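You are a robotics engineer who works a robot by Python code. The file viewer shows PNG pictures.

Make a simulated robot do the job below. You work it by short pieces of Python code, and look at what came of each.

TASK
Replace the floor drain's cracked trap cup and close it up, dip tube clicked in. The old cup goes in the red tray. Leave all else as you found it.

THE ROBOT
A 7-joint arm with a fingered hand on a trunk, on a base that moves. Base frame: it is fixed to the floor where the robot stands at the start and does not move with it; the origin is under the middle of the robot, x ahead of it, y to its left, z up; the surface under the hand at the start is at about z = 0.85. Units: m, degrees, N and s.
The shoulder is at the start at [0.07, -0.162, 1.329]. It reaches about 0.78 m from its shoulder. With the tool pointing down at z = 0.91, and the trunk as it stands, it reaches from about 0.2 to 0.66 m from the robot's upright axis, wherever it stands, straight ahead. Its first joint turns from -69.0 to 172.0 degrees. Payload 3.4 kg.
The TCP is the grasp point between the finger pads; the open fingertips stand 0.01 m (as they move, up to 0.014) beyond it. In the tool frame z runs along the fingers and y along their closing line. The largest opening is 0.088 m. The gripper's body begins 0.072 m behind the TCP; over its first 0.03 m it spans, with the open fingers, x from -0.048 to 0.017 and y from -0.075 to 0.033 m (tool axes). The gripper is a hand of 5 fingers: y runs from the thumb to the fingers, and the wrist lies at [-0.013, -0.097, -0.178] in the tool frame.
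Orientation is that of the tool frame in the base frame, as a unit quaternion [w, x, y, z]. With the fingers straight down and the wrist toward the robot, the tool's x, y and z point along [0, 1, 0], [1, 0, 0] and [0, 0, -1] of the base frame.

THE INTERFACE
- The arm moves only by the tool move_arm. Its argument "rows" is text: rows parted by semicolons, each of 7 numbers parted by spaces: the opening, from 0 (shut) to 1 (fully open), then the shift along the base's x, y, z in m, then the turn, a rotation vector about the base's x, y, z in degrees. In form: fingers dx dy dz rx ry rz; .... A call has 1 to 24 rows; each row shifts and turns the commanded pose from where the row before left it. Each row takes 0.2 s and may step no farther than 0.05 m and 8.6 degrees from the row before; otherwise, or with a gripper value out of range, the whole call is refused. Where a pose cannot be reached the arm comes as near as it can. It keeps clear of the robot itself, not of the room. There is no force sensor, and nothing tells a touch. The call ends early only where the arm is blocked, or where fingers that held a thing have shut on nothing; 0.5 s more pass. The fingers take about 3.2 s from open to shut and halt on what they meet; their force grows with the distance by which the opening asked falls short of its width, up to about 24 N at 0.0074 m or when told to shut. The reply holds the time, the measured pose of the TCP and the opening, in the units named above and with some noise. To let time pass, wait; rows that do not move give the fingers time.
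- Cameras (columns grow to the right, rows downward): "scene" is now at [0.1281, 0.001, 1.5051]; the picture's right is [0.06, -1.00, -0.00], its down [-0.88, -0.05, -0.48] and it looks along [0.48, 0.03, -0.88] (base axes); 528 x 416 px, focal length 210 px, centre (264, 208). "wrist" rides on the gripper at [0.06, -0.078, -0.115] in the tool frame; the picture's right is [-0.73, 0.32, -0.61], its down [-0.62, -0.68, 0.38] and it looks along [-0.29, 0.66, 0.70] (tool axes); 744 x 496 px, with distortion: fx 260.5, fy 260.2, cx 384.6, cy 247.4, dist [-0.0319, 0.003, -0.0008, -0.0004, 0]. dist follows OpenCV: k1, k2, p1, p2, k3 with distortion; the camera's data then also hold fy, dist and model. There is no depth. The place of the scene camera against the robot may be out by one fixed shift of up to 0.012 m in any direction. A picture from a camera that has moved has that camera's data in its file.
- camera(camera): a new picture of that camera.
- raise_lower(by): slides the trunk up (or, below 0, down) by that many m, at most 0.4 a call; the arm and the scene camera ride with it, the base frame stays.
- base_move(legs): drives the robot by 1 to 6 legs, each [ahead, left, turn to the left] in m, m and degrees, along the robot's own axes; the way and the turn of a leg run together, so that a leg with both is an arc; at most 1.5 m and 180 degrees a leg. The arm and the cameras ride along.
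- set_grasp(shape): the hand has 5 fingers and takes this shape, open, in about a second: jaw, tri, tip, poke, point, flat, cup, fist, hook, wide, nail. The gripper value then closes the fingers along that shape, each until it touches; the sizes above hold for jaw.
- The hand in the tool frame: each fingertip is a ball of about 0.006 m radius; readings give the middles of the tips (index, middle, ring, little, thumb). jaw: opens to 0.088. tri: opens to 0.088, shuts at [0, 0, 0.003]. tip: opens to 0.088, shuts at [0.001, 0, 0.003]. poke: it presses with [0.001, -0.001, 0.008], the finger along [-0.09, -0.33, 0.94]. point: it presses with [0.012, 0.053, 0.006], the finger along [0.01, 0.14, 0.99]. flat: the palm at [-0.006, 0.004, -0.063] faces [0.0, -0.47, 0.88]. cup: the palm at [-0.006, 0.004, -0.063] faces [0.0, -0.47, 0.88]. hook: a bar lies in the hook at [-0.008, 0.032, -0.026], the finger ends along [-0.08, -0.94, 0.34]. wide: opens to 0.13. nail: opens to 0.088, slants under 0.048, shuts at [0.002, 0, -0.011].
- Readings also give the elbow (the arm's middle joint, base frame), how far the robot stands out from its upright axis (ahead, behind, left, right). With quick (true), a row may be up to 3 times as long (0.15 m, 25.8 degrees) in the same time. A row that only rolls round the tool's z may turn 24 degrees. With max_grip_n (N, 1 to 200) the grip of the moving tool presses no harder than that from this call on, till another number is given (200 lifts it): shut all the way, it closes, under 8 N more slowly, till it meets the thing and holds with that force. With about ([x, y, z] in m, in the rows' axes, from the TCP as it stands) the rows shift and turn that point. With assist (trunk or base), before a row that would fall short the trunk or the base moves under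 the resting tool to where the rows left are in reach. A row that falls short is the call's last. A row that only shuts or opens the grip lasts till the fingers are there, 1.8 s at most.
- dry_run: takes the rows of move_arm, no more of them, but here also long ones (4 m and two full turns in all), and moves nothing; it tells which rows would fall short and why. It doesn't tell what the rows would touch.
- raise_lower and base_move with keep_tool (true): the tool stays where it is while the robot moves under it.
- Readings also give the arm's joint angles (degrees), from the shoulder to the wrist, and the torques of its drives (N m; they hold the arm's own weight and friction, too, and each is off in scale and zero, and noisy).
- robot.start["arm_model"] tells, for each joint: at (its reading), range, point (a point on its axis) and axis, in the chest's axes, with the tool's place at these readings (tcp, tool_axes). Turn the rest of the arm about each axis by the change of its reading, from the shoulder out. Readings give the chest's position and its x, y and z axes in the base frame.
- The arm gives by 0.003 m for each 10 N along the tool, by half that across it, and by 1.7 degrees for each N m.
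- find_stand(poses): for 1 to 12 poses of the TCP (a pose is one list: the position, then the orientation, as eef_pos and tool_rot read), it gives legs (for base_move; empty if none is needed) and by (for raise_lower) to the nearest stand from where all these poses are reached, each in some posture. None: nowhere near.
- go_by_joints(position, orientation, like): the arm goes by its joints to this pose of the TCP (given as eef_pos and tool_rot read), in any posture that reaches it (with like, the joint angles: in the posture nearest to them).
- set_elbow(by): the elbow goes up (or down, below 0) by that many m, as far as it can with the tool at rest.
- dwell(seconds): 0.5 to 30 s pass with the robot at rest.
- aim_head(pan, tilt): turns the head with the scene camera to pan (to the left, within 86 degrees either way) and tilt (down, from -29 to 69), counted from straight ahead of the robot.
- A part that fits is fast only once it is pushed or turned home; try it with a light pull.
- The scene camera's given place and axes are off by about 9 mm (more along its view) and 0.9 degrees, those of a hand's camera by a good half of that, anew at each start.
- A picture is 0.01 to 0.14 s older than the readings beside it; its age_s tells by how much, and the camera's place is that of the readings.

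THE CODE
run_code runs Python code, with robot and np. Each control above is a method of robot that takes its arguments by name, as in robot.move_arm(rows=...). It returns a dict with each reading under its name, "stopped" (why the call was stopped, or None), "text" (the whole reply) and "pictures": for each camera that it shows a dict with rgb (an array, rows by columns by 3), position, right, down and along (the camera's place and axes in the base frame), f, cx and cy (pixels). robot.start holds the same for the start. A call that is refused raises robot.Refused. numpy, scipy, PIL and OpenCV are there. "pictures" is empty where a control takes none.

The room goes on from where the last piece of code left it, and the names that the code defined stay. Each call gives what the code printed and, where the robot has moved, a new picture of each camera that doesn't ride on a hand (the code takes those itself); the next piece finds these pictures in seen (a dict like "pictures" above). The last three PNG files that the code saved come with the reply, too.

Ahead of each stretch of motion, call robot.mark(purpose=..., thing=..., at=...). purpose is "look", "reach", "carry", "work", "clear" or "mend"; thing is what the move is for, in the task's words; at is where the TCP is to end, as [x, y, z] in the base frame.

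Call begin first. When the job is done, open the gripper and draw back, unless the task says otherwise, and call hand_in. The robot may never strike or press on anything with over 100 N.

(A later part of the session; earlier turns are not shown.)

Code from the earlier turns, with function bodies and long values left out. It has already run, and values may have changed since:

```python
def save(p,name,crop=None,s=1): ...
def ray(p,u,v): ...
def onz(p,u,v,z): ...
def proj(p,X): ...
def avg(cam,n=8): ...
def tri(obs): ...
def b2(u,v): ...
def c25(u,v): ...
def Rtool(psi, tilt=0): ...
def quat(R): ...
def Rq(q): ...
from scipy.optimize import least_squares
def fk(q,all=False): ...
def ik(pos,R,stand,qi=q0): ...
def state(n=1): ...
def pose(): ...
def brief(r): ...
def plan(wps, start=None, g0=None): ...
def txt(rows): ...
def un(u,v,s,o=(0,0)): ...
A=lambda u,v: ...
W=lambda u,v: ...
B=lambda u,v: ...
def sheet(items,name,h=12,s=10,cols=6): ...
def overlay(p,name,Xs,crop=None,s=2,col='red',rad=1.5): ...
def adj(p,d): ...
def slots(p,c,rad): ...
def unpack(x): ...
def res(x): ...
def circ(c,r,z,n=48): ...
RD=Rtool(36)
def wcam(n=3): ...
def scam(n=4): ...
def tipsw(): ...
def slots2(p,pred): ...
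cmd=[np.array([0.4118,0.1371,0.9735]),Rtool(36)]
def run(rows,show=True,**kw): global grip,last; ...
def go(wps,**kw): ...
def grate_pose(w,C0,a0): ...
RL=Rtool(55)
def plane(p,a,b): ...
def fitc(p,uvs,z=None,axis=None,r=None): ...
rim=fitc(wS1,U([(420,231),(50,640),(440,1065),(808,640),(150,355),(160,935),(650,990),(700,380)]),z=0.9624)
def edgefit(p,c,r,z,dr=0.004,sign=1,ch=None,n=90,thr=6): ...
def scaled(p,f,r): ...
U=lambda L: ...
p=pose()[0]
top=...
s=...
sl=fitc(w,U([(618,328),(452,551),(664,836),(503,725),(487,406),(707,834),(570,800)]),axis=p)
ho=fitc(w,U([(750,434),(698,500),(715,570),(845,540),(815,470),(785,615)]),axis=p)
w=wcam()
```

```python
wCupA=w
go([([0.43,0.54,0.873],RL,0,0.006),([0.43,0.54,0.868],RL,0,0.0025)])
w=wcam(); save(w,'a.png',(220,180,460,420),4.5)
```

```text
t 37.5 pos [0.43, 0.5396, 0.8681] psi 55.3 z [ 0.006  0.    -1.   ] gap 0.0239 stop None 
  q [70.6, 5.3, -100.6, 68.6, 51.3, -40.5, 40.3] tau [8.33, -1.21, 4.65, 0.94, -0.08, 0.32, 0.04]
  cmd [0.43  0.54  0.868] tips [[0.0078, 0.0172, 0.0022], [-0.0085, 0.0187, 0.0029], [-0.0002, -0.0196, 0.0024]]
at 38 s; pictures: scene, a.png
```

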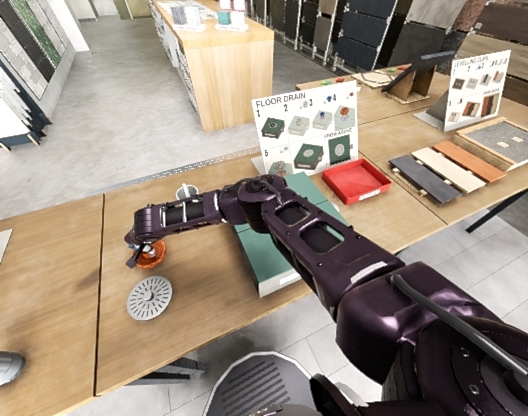

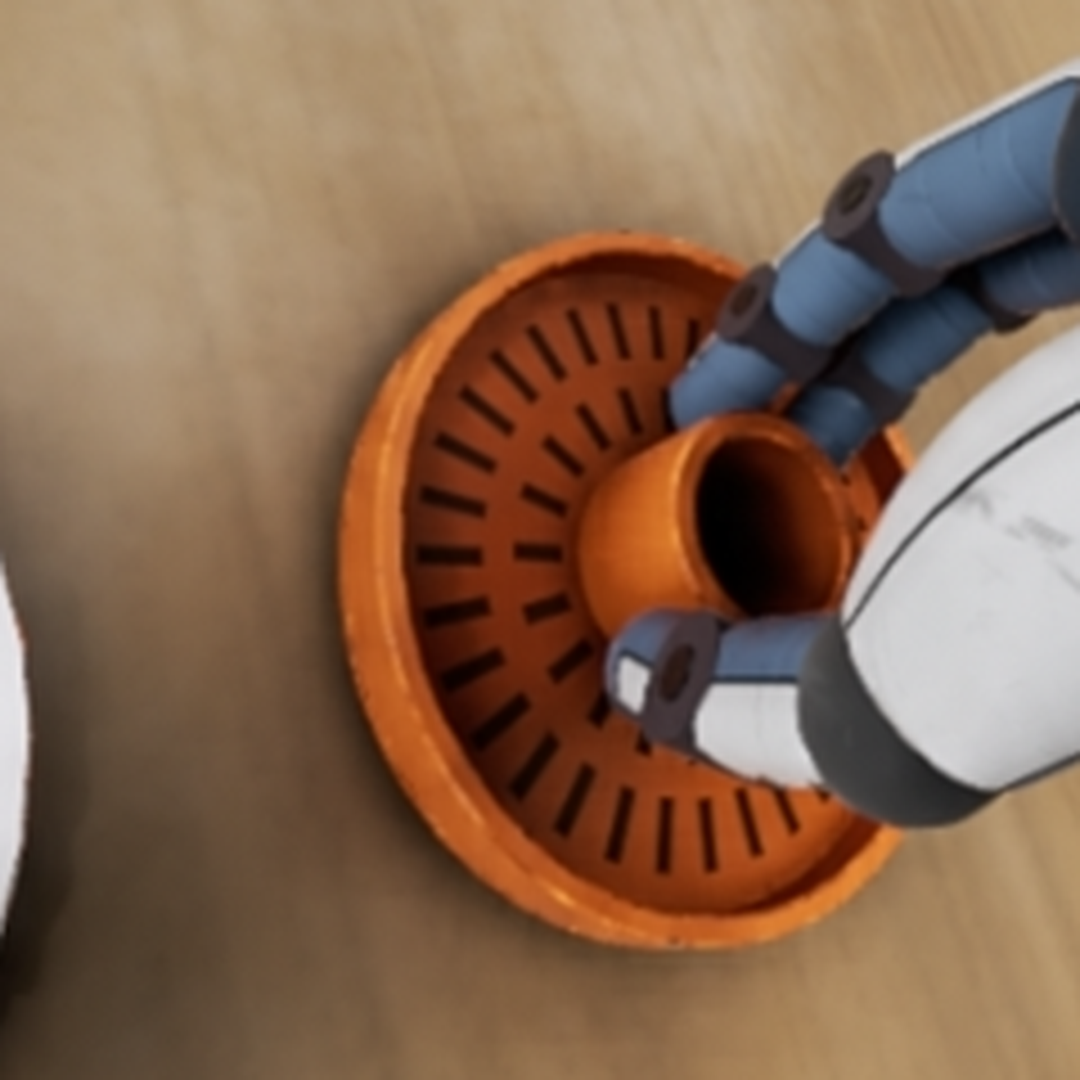

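```python
go([([0.43,0.54,0.8663],RL,0,0.0025)])
robot.mark(purpose='clear',thing='hair strainer',at=[0.43,0.54,0.92])
go([(cmd[0],RL,0.5,0.01),([0.43,0.54,0.92],RL,0.55,0.026)],show=False)
wSt=wcam(); save(wSt,'c.png',(220,200,460,420),4)
robot.mark(purpose='reach',thing='dip tube',at=[0.41,0.138,1.0])
go([([0.425,0.45,1.0],Rtool(52),0.6,0.04),([0.412,0.24,1.025],Rtool(40),0.6,0.048),([0.41,0.138,1.005],RD,0.6,0.036)])
wT1=wcam(); save(wT1,'a.png',(240,210,440,410),5.5); s=scam(); save(s,'b.png',(250,180,325,250),14); sT1=s
```

```text
t 38.2 pos [0.4291, 0.5393, 0.8676] psi 55.3 z [ 0.006  0.    -1.   ] gap 0.0239 stop None 
  q [70.5, 5.1, -100.6, 68.2, 51.3, -40.3, 40.2] tau [8.0, -1.17, 4.5, 0.96, -0.02, 0.31, 0.04]
  cmd [0.43   0.54   0.8663] tips [[0.0078, 0.0172, 0.0022], [-0.0085, 0.0187, 0.0029], [-0.0002, -0.0196, 0.0024]]
t 43.3 pos [0.4095, 0.1373, 1.0037] psi 36.4 z [ 0.002 -0.001 -1.   ] gap 0.0521 stop None 
  q [84.3, 81.8, -97.6, 125.4, 62.9, -46.4, 31.1] tau [3.99, 0.15, 5.1, 0.09, 0.14, 0.35, -0.1]
  cmd [0.41  0.138 1.005] tips [[0.0081, 0.0323, 0.0026], [-0.0086, 0.0322, 0.0031], [0.0005, -0.0335, 0.003]]
at 43 s; pictures: scene, c.png, a.png, b.png
```

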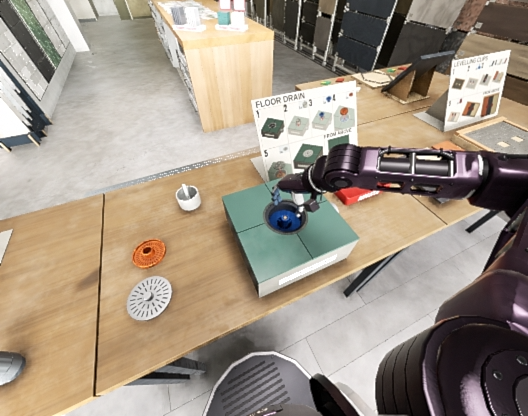

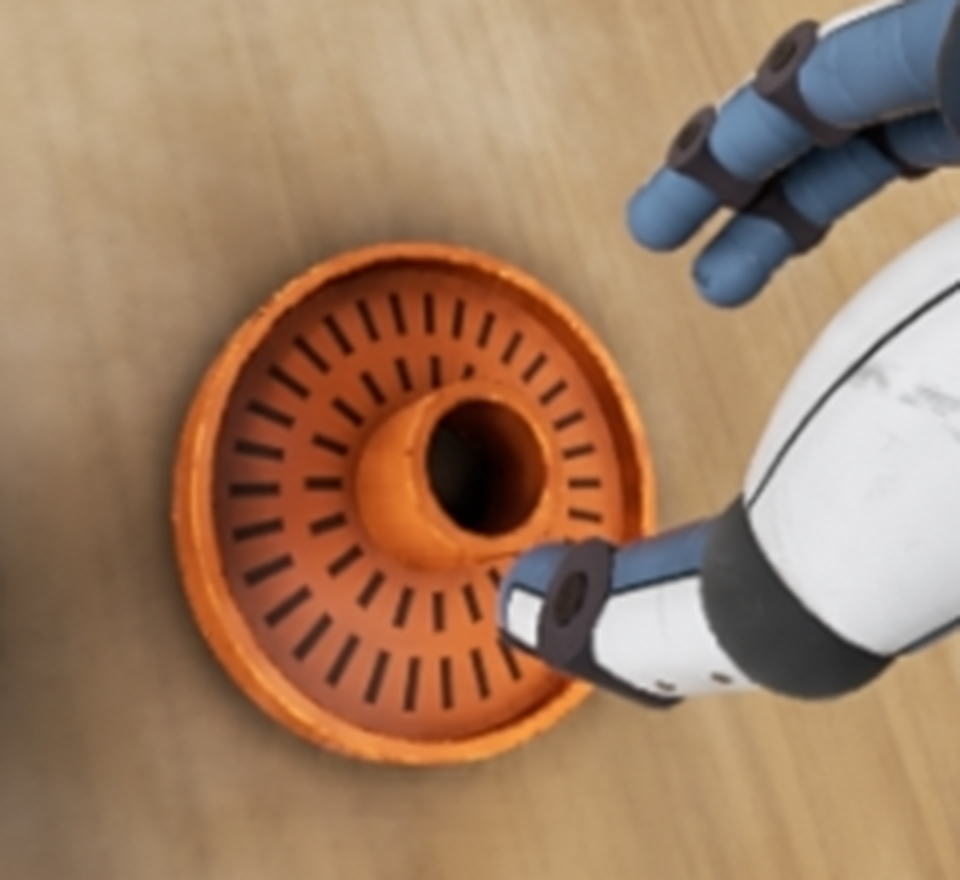

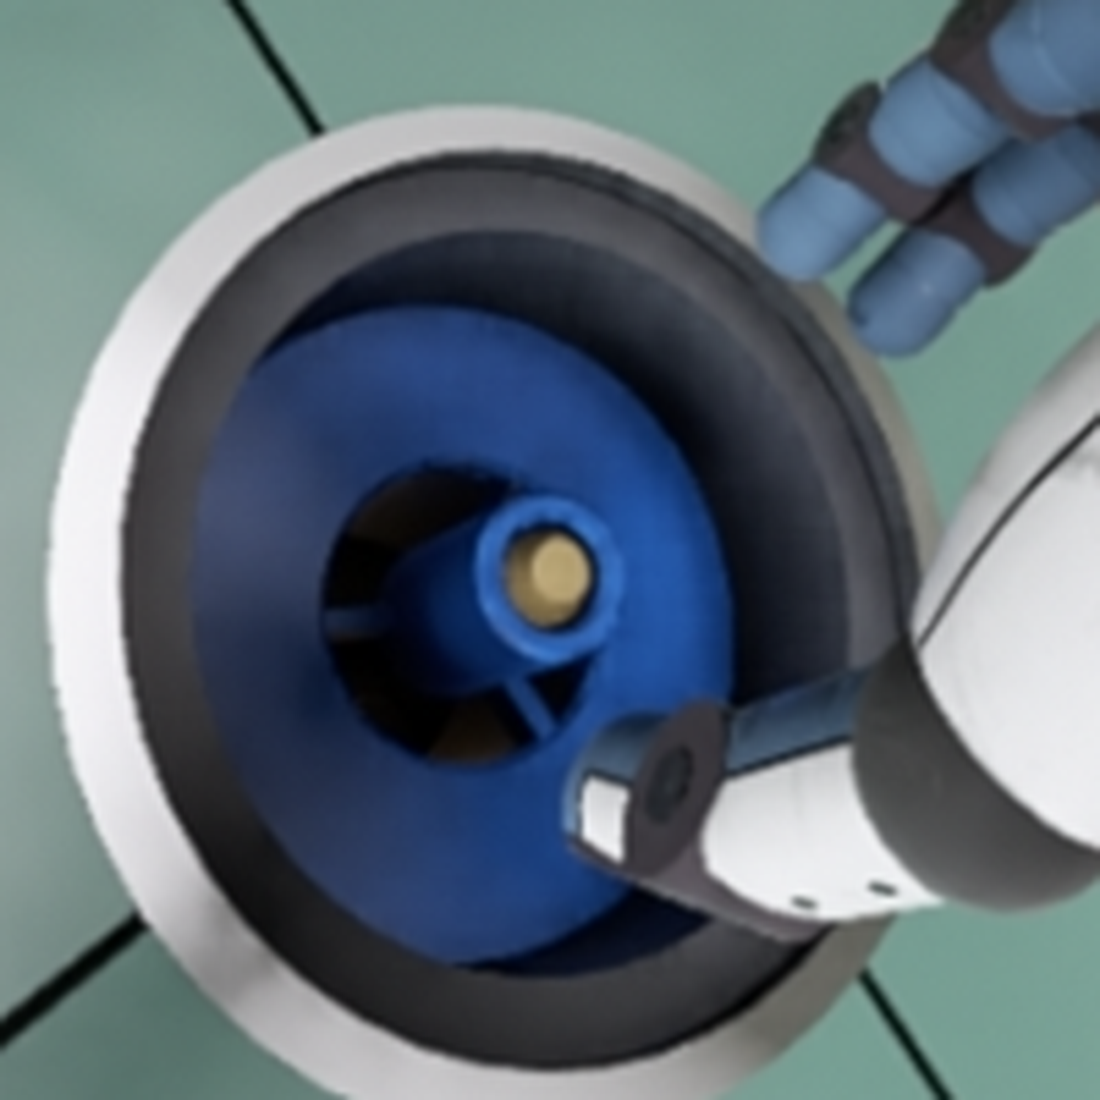

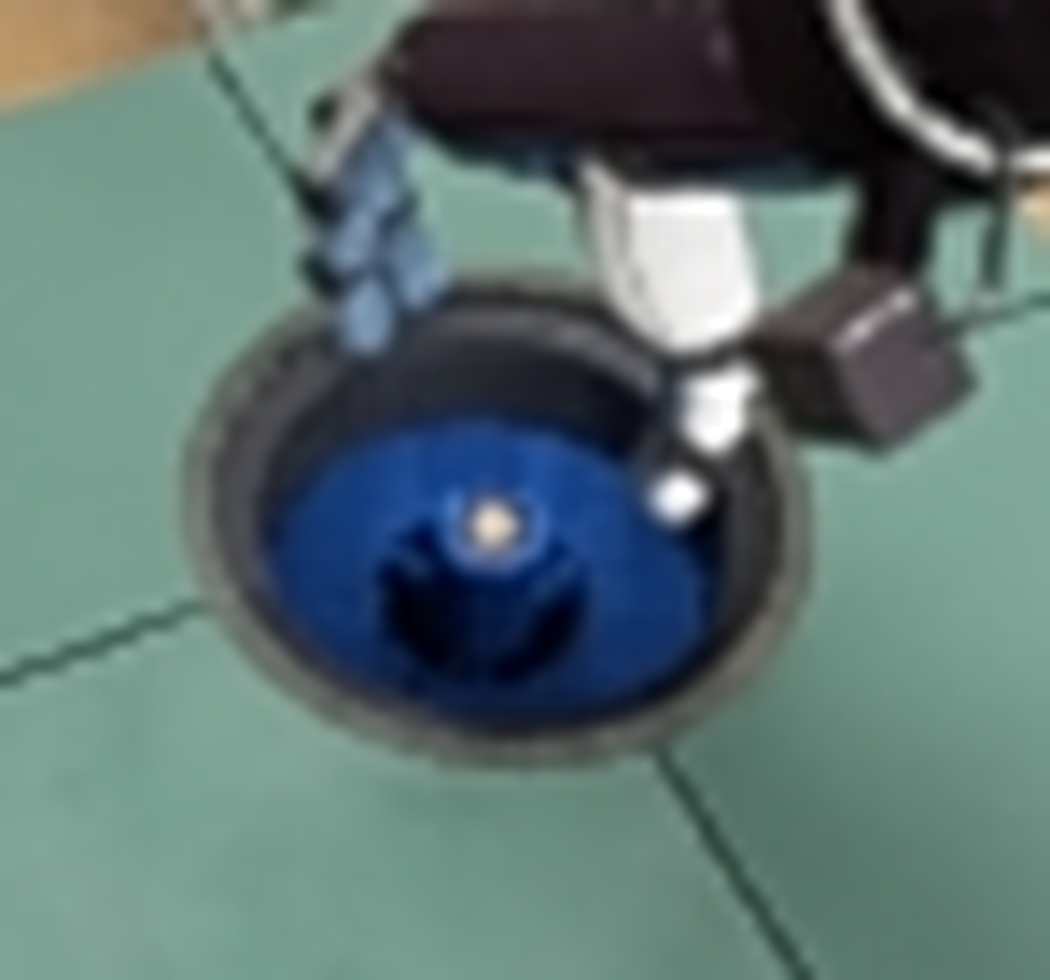

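```python
U=lambda L:[un(u,v,5.5,(240,210)) for u,v in L]
f=edgefit(wT1,rim,0.055,0.9624,thr=20); print(f)
for n,L in dict(top=[(550,492),(476,575),(552,663),(626,580)],flange=[(410,305),(280,343),(580,352),(690,495),(733,640),(600,915),(480,962)],hole=[(440,460),(322,600),(470,770),(595,680),(360,720),(355,500)],base=[(383,615),(400,665),(450,695),(400,562)]).items():
    print(n,fitc(wT1,U(L),axis=f))
robot.mark(purpose='reach',thing='dip tube',at=[0.41,0.138,0.943])
go([([0.4101,0.1383,0.97],RD,0.44,0.012),([0.4101,0.1383,0.95],RD,0.42,0.008),([0.4101,0.1383,0.943],RD,0.38,0.004)])
wT_seat=wcam(); pT_seat=pose(); print(edgefit(wT_seat,rim,0.055,0.9624,thr=20)); save(wT_seat,'b.png',(220,180,460,420),4.5)
go([(cmd[0],RD,0,0.006)],max_grip_n=200)
w=wcam(); wT_in=w; save(w,'a.png',(220,180,460,420),4.5); G_tube=pose()
print(edgefit(w,rim,0.055,0.9624,thr=20))
```

```text
[ 0.4099  0.1371  0.9624  0.0554  0.0001 74.    ]
top [0.4099 0.137  0.9521 0.011  0.    ]
flange [0.4099 0.1374 0.9274 0.0455 0.0006]
hole [0.4099 0.1373 0.9292 0.0217 0.0003]
base [0.4099 0.1372 0.9249 0.0112 0.    ]
t 45.3 pos [0.4094, 0.1369, 0.9423] psi 36.4 z [ 0.002 -0.001 -1.   ] gap 0.0332 stop None 
  q [75.4, 78.7, -100.6, 121.3, 50.6, -38.2, 37.7] tau [3.98, 1.81, 4.82, 1.07, 0.05, 0.35, -0.01]
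  cmd [0.4101 0.1383 0.943 ] tips [[0.0067, 0.0234, 0.0034], [-0.0064, 0.0223, 0.0033], [0.0005, -0.0237, 0.0035]]
[ 0.4105  0.1387  0.9624  0.0559  0.0001 66.    ]
t 47.3 pos [0.407, 0.1364, 0.9417] psi 36.4 z [ 0.003  0.001 -1.   ] gap 0.0165 stop None 
  q [75.3, 78.7, -100.7, 121.4, 50.5, -38.1, 37.8] tau [4.87, 2.29, 6.01, -0.37, -0.23, 0.34, -0.08]
  cmd [0.4101 0.1383 0.943 ] tips [[0.0072, 0.0138, 0.0035], [-0.0079, 0.0177, 0.0029], [-0.0004, -0.0097, 0.0021]]
[ 0.4099  0.1388  0.9624  0.056   0.0001 65.    ]
at 47 s; pictures: scene, b.png, a.png
```

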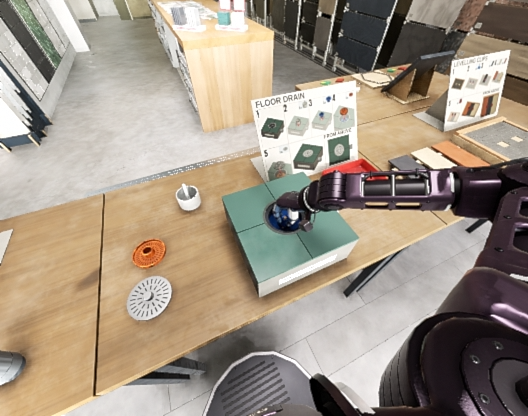

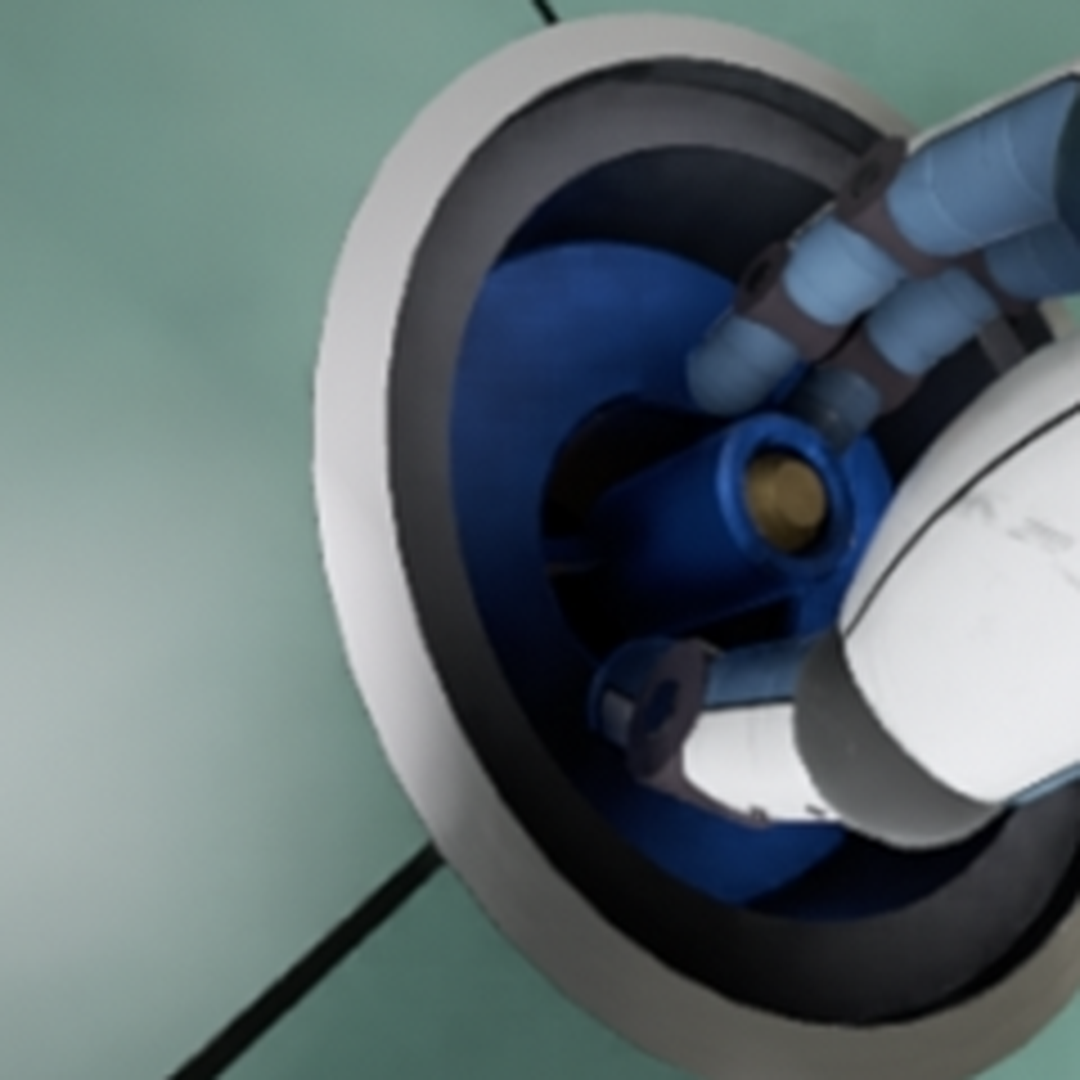

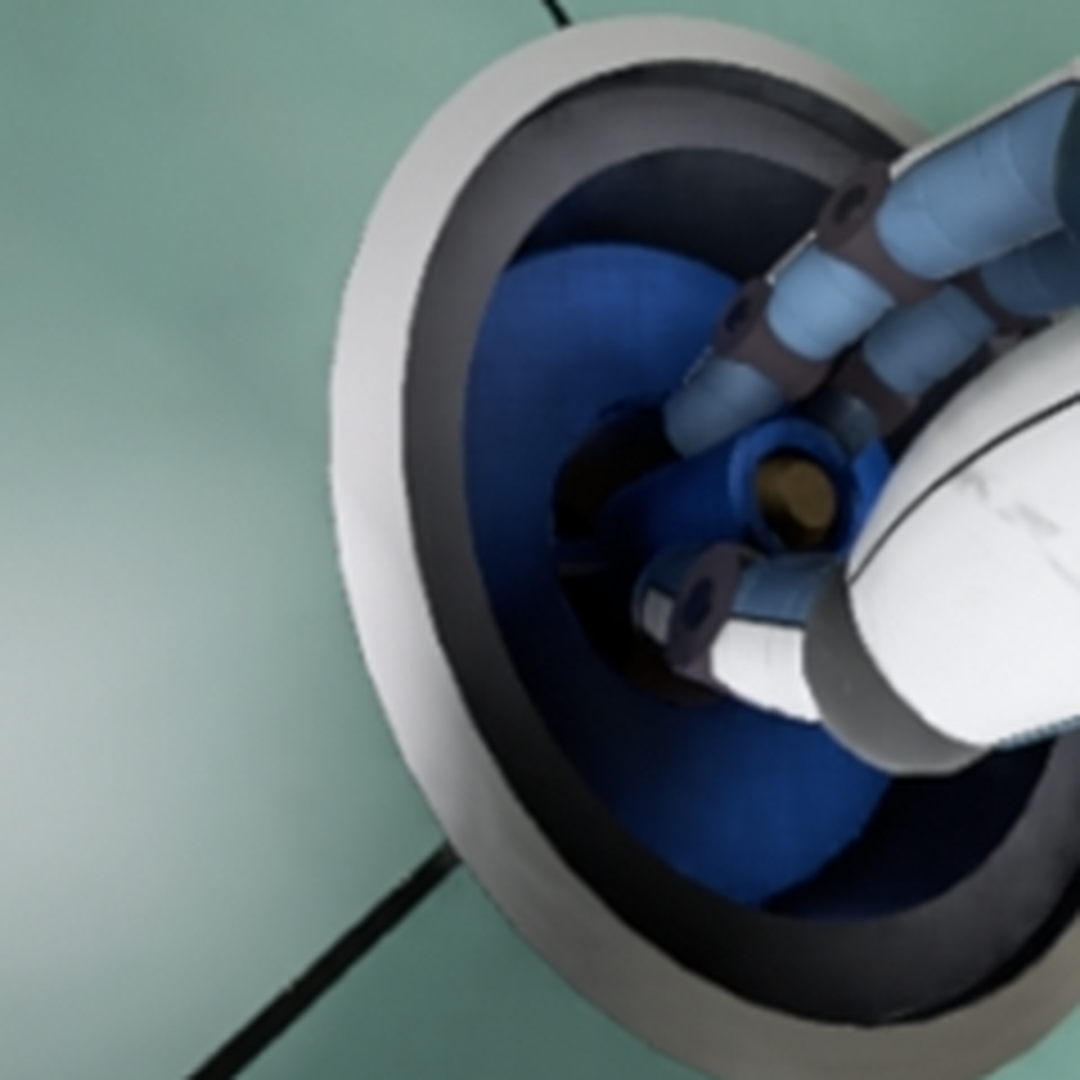

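```python
robot.mark(purpose='work',thing='dip tube',at=[0.4095,0.138,0.955])
go([([0.4095,0.138,0.955],RD,0,0.002)])
w=wcam(); save(w,'a.png',(220,180,460,420),4.5)
print(edgefit(w,rim,0.055,0.9624,thr=20))
```

```text
t 49.5 pos [0.4076, 0.1369, 0.954] psi 36.4 z [ 0.  0. -1.] gap 0.0144 stop None 
  q [76.7, 79.4, -99.7, 122.5, 52.9, -39.9, 36.4] tau [3.67, 1.12, 5.01, 0.84, 0.01, 0.41, -0.01]
  cmd [0.4095 0.138  0.955 ] tips [[0.0088, 0.0117, 0.0021], [-0.0079, 0.0177, 0.0029], [0.0014, -0.0081, 0.0017]]
[ 0.4091  0.1385  0.9624  0.0555  0.0001 66.    ]
at 50 s; pictures: scene, a.png
```

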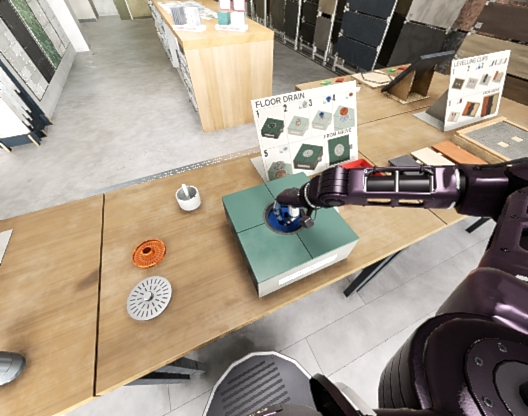

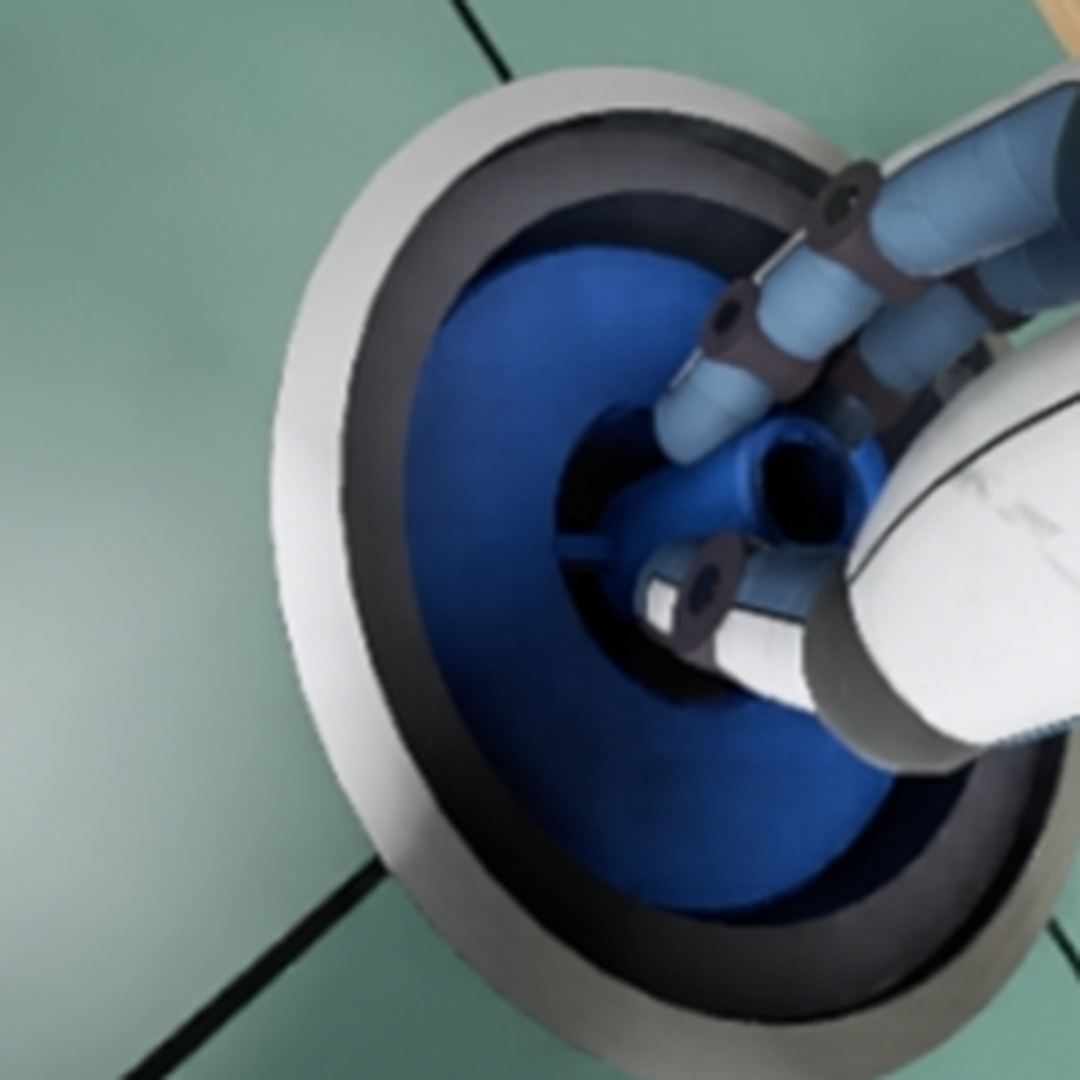

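```python
robot.mark(purpose='carry',thing='dip tube',at=[0.37,0.40,0.91])
go([([0.4095,0.138,0.99],RD,0,0.006),([0.4095,0.138,1.04],RD,0,0.01)],max_grip_n=14)
w=wcam(); wT_held=w; save(w,'a.png',(220,180,460,420),4.5); s=scam(); save(s,'b.png',(250,165,325,240),14)
```

```text
t 52.3 pos [0.407, 0.1364, 1.0395] psi 36.4 z [ 0.  0. -1.] gap 0.0158 stop None 
  q [85.8, 82.9, -91.3, 127.1, 69.4, -52.3, 28.4] tau [3.52, 0.09, 5.34, -0.21, 0.0, 0.51, -0.01]
  cmd [0.4095 0.138  1.04  ] tips [[0.0082, 0.0127, 0.0035], [-0.0079, 0.0177, 0.0029], [0.001, -0.0104, 0.0017]]
at 52 s; pictures: scene, a.png, b.png
```

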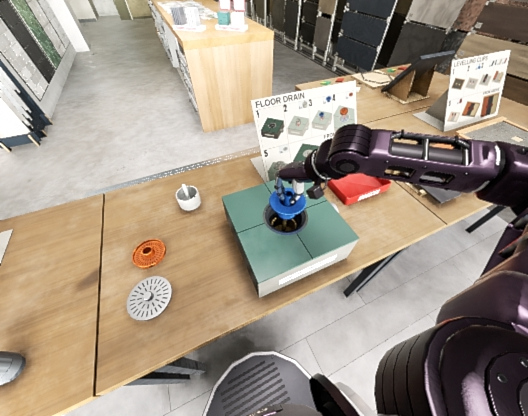

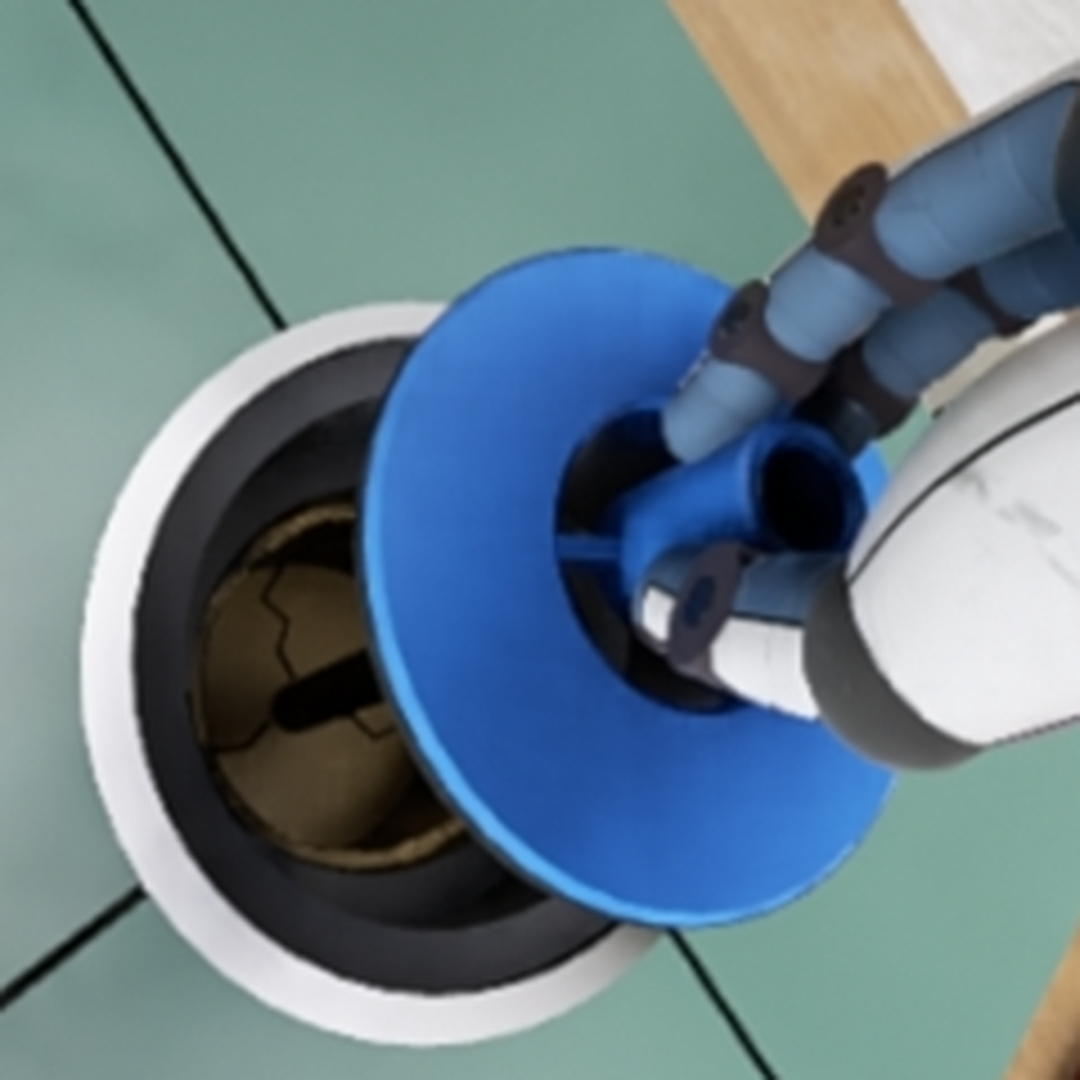

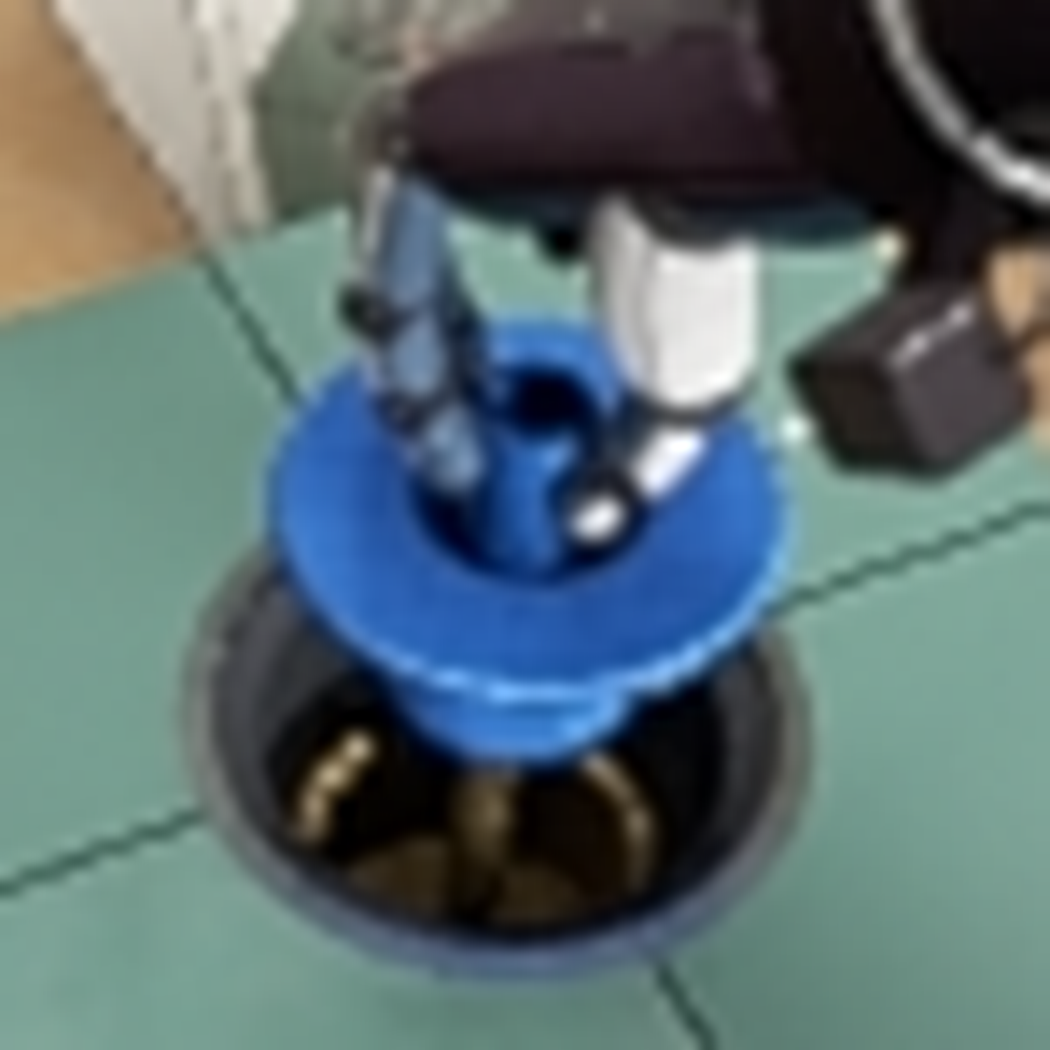

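```python
U=lambda L:[un(u,v,4.5,(220,180)) for u,v in L]
V=lambda L:[un(u,v,14,(250,165)) for u,v in L]
p=pose()[0]
fl=fitc(w,U([(600,248),(470,300),(383,520),(405,670),(480,815),(600,900),(700,920),(800,885),(880,795),(720,283)]),r=0.0452); print('flange',fl,fl[:3]-p)
tp=fitc(w,U([(790,420),(735,480),(865,510),(752,432),(840,445),(750,535)]),axis=fl); print('top',tp,tp[:3]-p)
fs=fitc(s,V([(270,495),(530,315),(790,510),(540,695),(350,630),(700,650)]),z=fl[2]); print('scene flange',fs)
for r_ in [0.023,0.024,0.025]:
    print(r_,[least_squares(lambda z:np.linalg.norm(onz(s,*uv,z[0])[:2]-fs[:2])-r_,[0.985]).x[0]-p[2] for uv in V([(520,768),(460,755),(590,755)])])
print('oldcup rim',fitc(w,U([(330,503),(240,550),(198,690),(250,825),(360,872),(450,835)]),axis=[0.4095,0.138]))
print('oldcup floor',fitc(w,U([(290,563),(350,590),(400,790),(330,850),(240,572)]),axis=[0.4095,0.138]))
```

```text
flange [0.4115 0.1369 1.0241 0.0452 0.0006] [ 0.0045  0.0005 -0.0154]
top [0.4115 0.1376 1.0482 0.0106 0.0002] [0.0045 0.0012 0.0087]
scene flange [0.4116 0.136  1.0241 0.0456 0.0007]
0.023 [np.float64(-0.06790362559075513), np.float64(-0.06661133165467126), np.float64(-0.07236149995825336)]
0.024 [np.float64(-0.06648997312521765), np.float64(-0.0651948109936048), np.float64(-0.07002875017187093)]
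0.025 [np.float64(-0.06508012692943943), np.float64(-0.06378273547486102), np.float64(-0.06786402719187512)]
oldcup rim [0.4095 0.1382 0.9215 0.0354 0.0008]
oldcup floor [0.4095 0.1385 0.8638 0.034  0.0008]
at 52 s; pictures: none, as the robot has not moved
```

```python
go([([0.407,0.16,1.06],Rtool(38),0,0.015),([0.375,0.375,1.055],Rtool(52),0,0.035),([0.37,0.40,1.02],RL,0,0.025),([0.37,0.40,0.935],RL,0,0.025),([0.37,0.40,0.922],RL,0,0.005)])
w=wcam(); wA=w; save(w,'a.png',None,1.5); s=scam(); save(s,'b.png',(130,200,250,330),8)
go([([0.37,0.40,0.9175],RL,0,0.002)])
w=wcam(); save(w,'c.png',(220,180,460,420),4.5)
```

```text
t 56.3 pos [0.3698, 0.4, 0.9203] psi 55.3 z [ 0.002  0.006 -1.   ] gap 0.0164 stop None 
  q [74.6, 34.3, -100.9, 113.3, 39.6, -52.0, 54.9] tau [6.68, 0.59, 5.13, 1.5, -0.19, 0.33, 0.03]
  cmd [0.37  0.4   0.922] tips [[0.0063, 0.0121, 0.0024], [-0.0068, 0.0178, 0.0028], [-0.0015, -0.0097, 0.0022]]
t 57.6 pos [0.3694, 0.4002, 0.916] psi 55.3 z [ 0.002  0.006 -1.   ] gap 0.0165 stop None 
  q [74.0, 34.3, -101.0, 112.9, 39.1, -51.6, 54.8] tau [6.68, 0.21, 5.13, 1.62, -0.21, 0.38, 0.0]
  cmd [0.37   0.4    0.9175] tips [[0.008, 0.013, 0.0017], [-0.0072, 0.0167, 0.0035], [0.0013, -0.01, 0.0021]]
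at 58 s; pictures: scene, a.png, b.png, c.png
```

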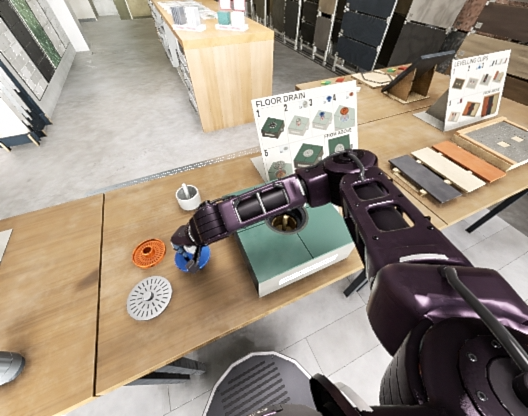

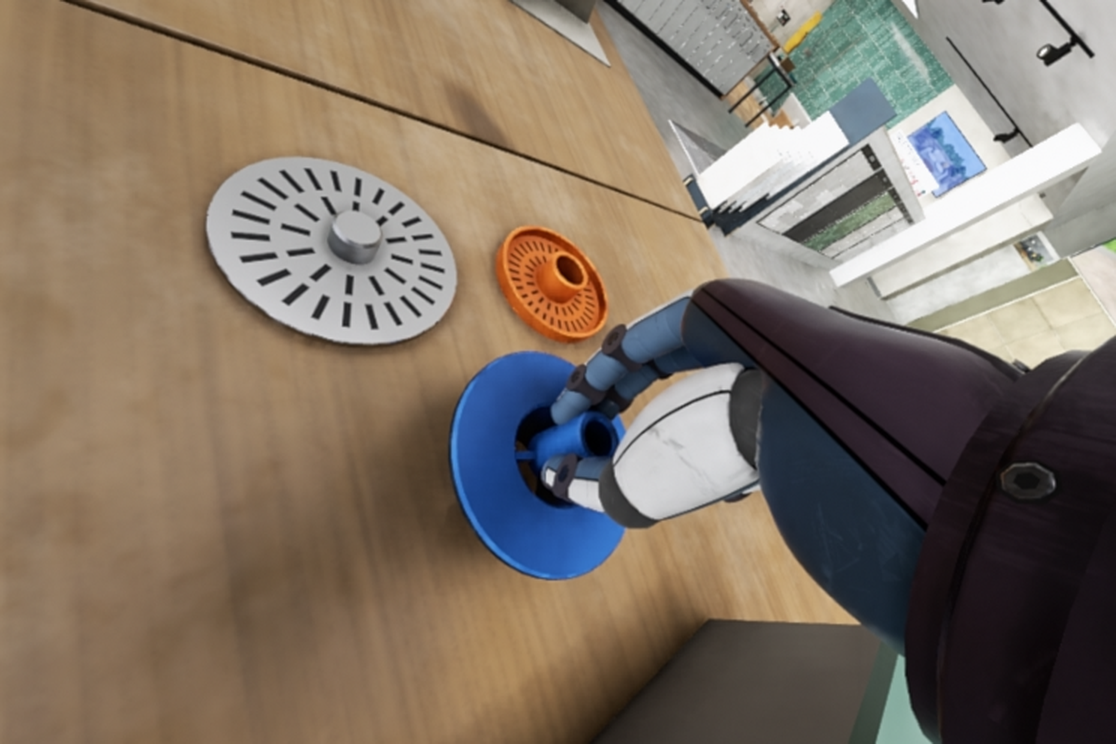

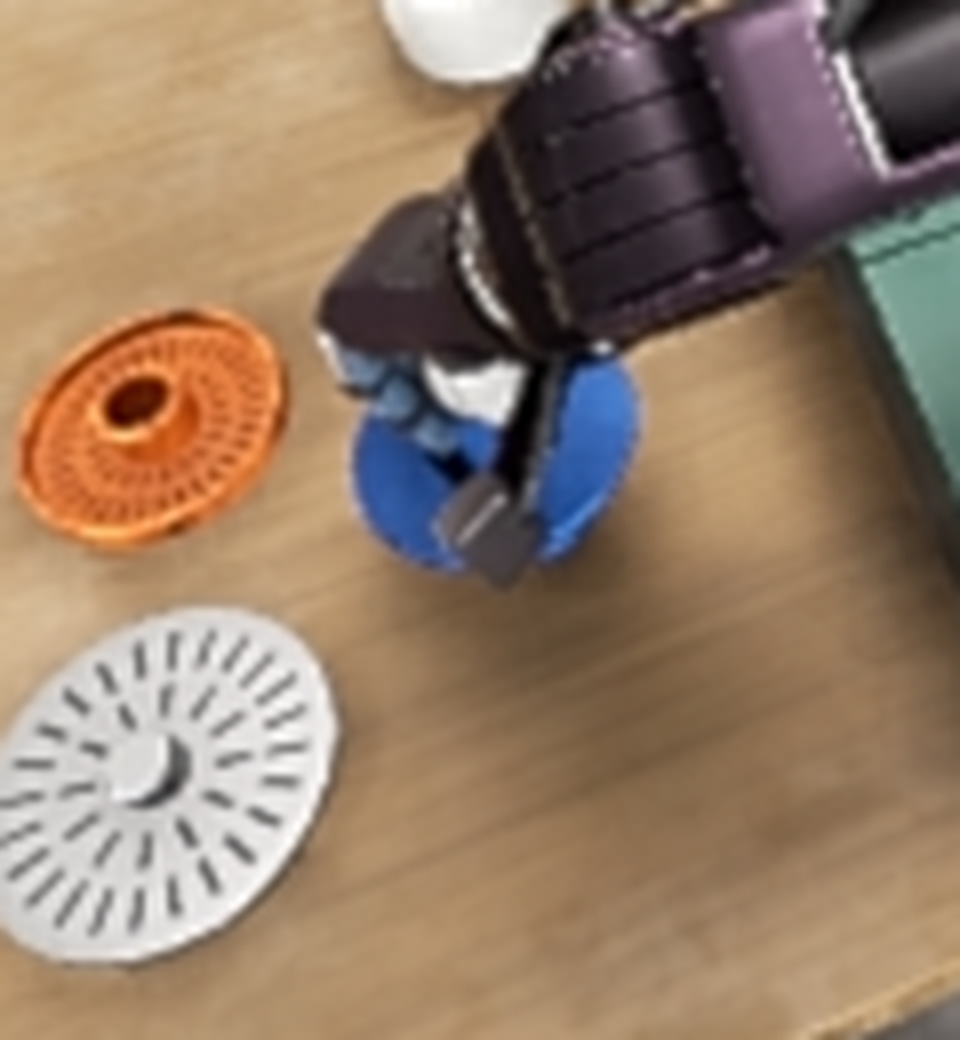

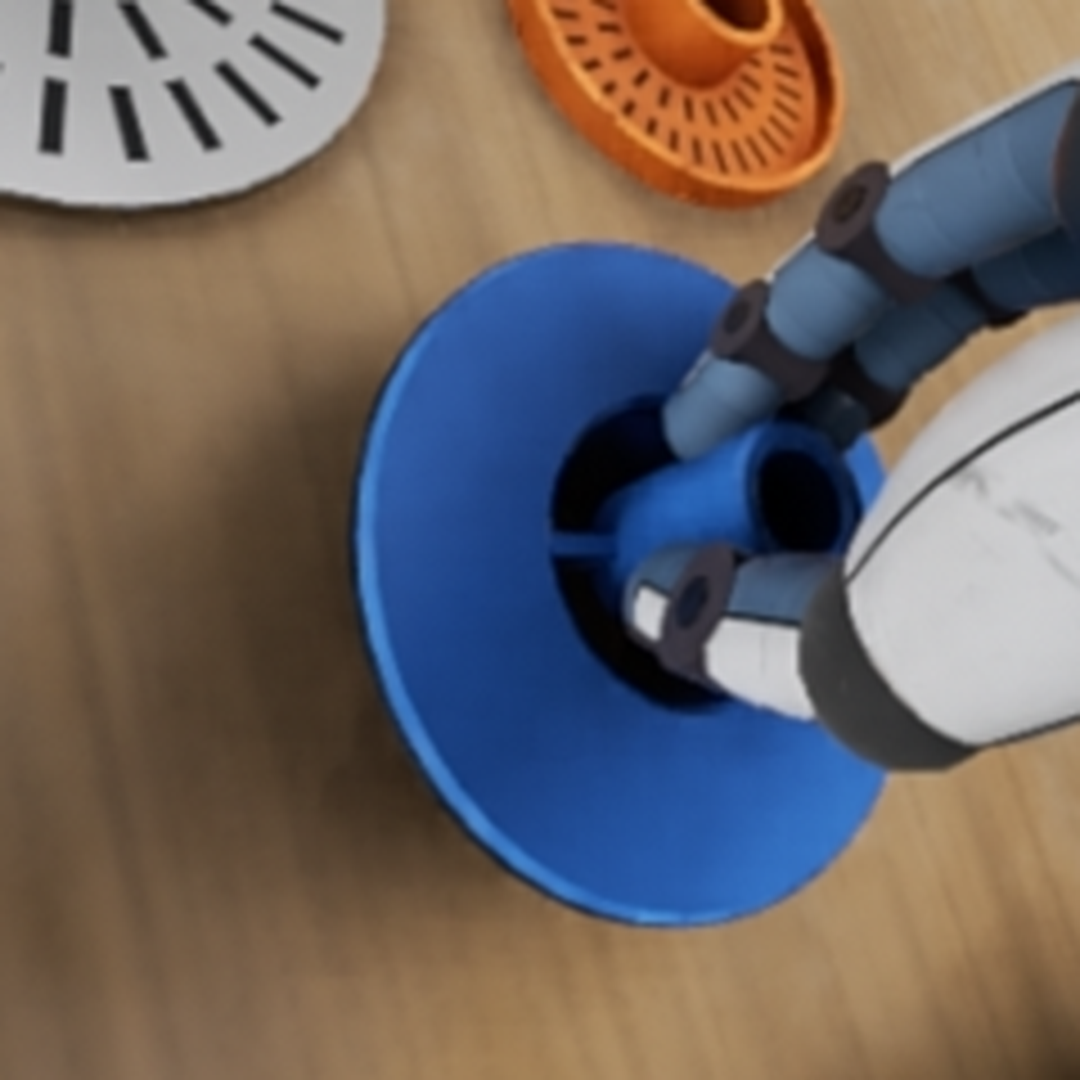

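```python
go([([0.37,0.40,0.915],RL,0,0.0015)])
w=wcam(); save(w,'c.png',(220,180,460,420),4.5)
```

```text
t 58.3 pos [0.3703, 0.3998, 0.9152] psi 55.3 z [ 0.001  0.004 -1.   ] gap 0.017 stop None 
  q [73.7, 34.3, -101.0, 112.7, 38.9, -51.4, 54.8] tau [6.99, 0.59, 5.45, 1.65, -0.23, 0.36, -0.07]
  cmd [0.37  0.4   0.915] tips [[0.008, 0.013, 0.0017], [-0.0072, 0.0167, 0.0035], [0.0013, -0.01, 0.0021]]
at 58 s; pictures: scene, c.png
```

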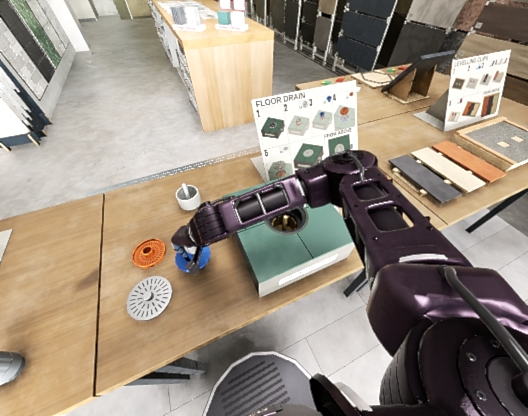

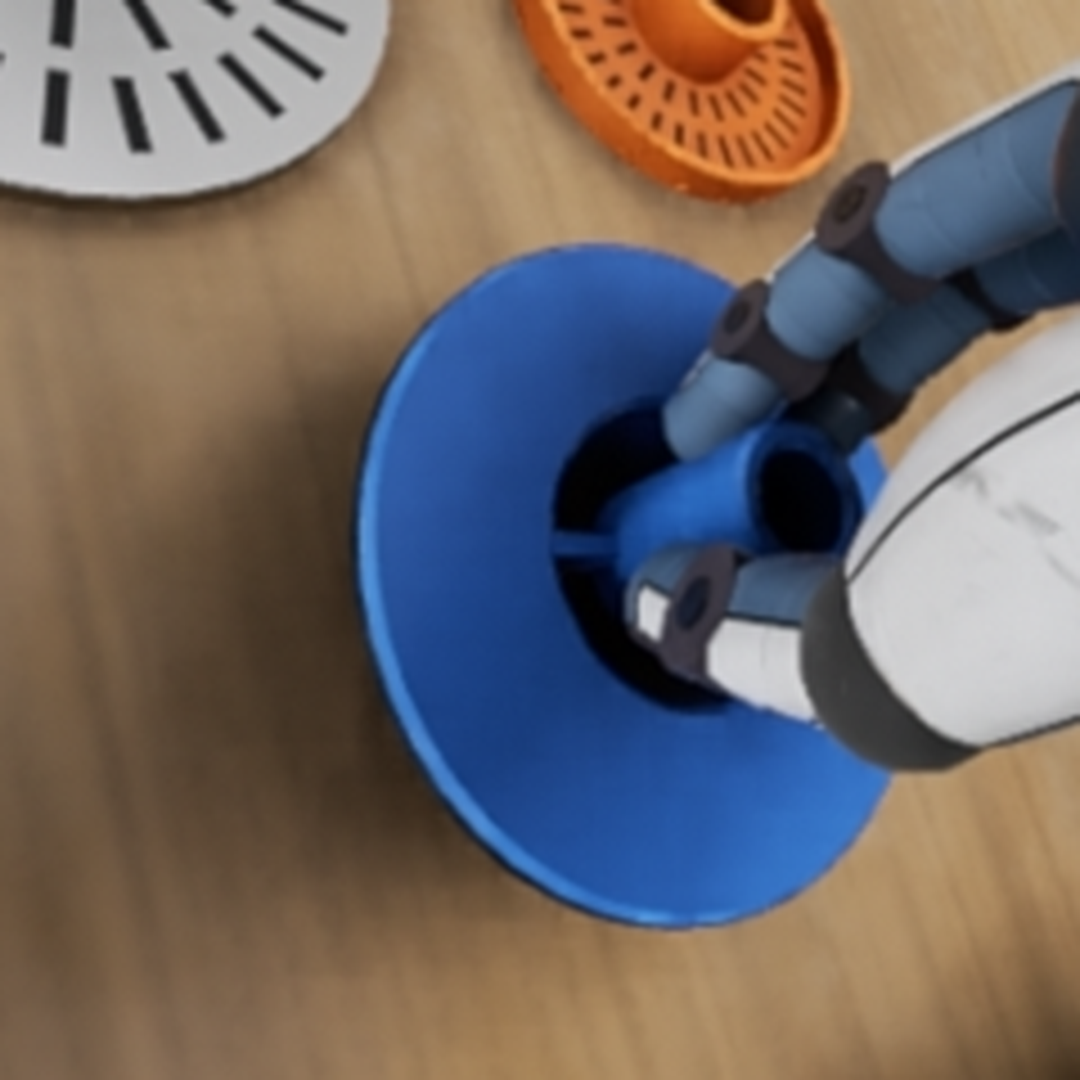

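```python
go([([0.37,0.40,0.913],RL,0,0.002)])
w=wcam(); save(w,'c.png',(220,180,460,420),4.5)
```

```text
t 59.2 pos [0.3684, 0.4002, 0.9116] psi 55.3 z [ 0.002  0.006 -1.   ] gap 0.017 stop None 
  q [73.4, 34.3, -101.1, 112.5, 38.4, -51.3, 54.8] tau [6.92, -0.42, 5.45, 1.25, -0.19, 0.22, 0.03]
  cmd [0.37  0.4   0.913] tips [[0.008, 0.013, 0.0017], [-0.0081, 0.0169, 0.0029], [0.0013, -0.01, 0.0021]]
at 59 s; pictures: scene, c.png
```

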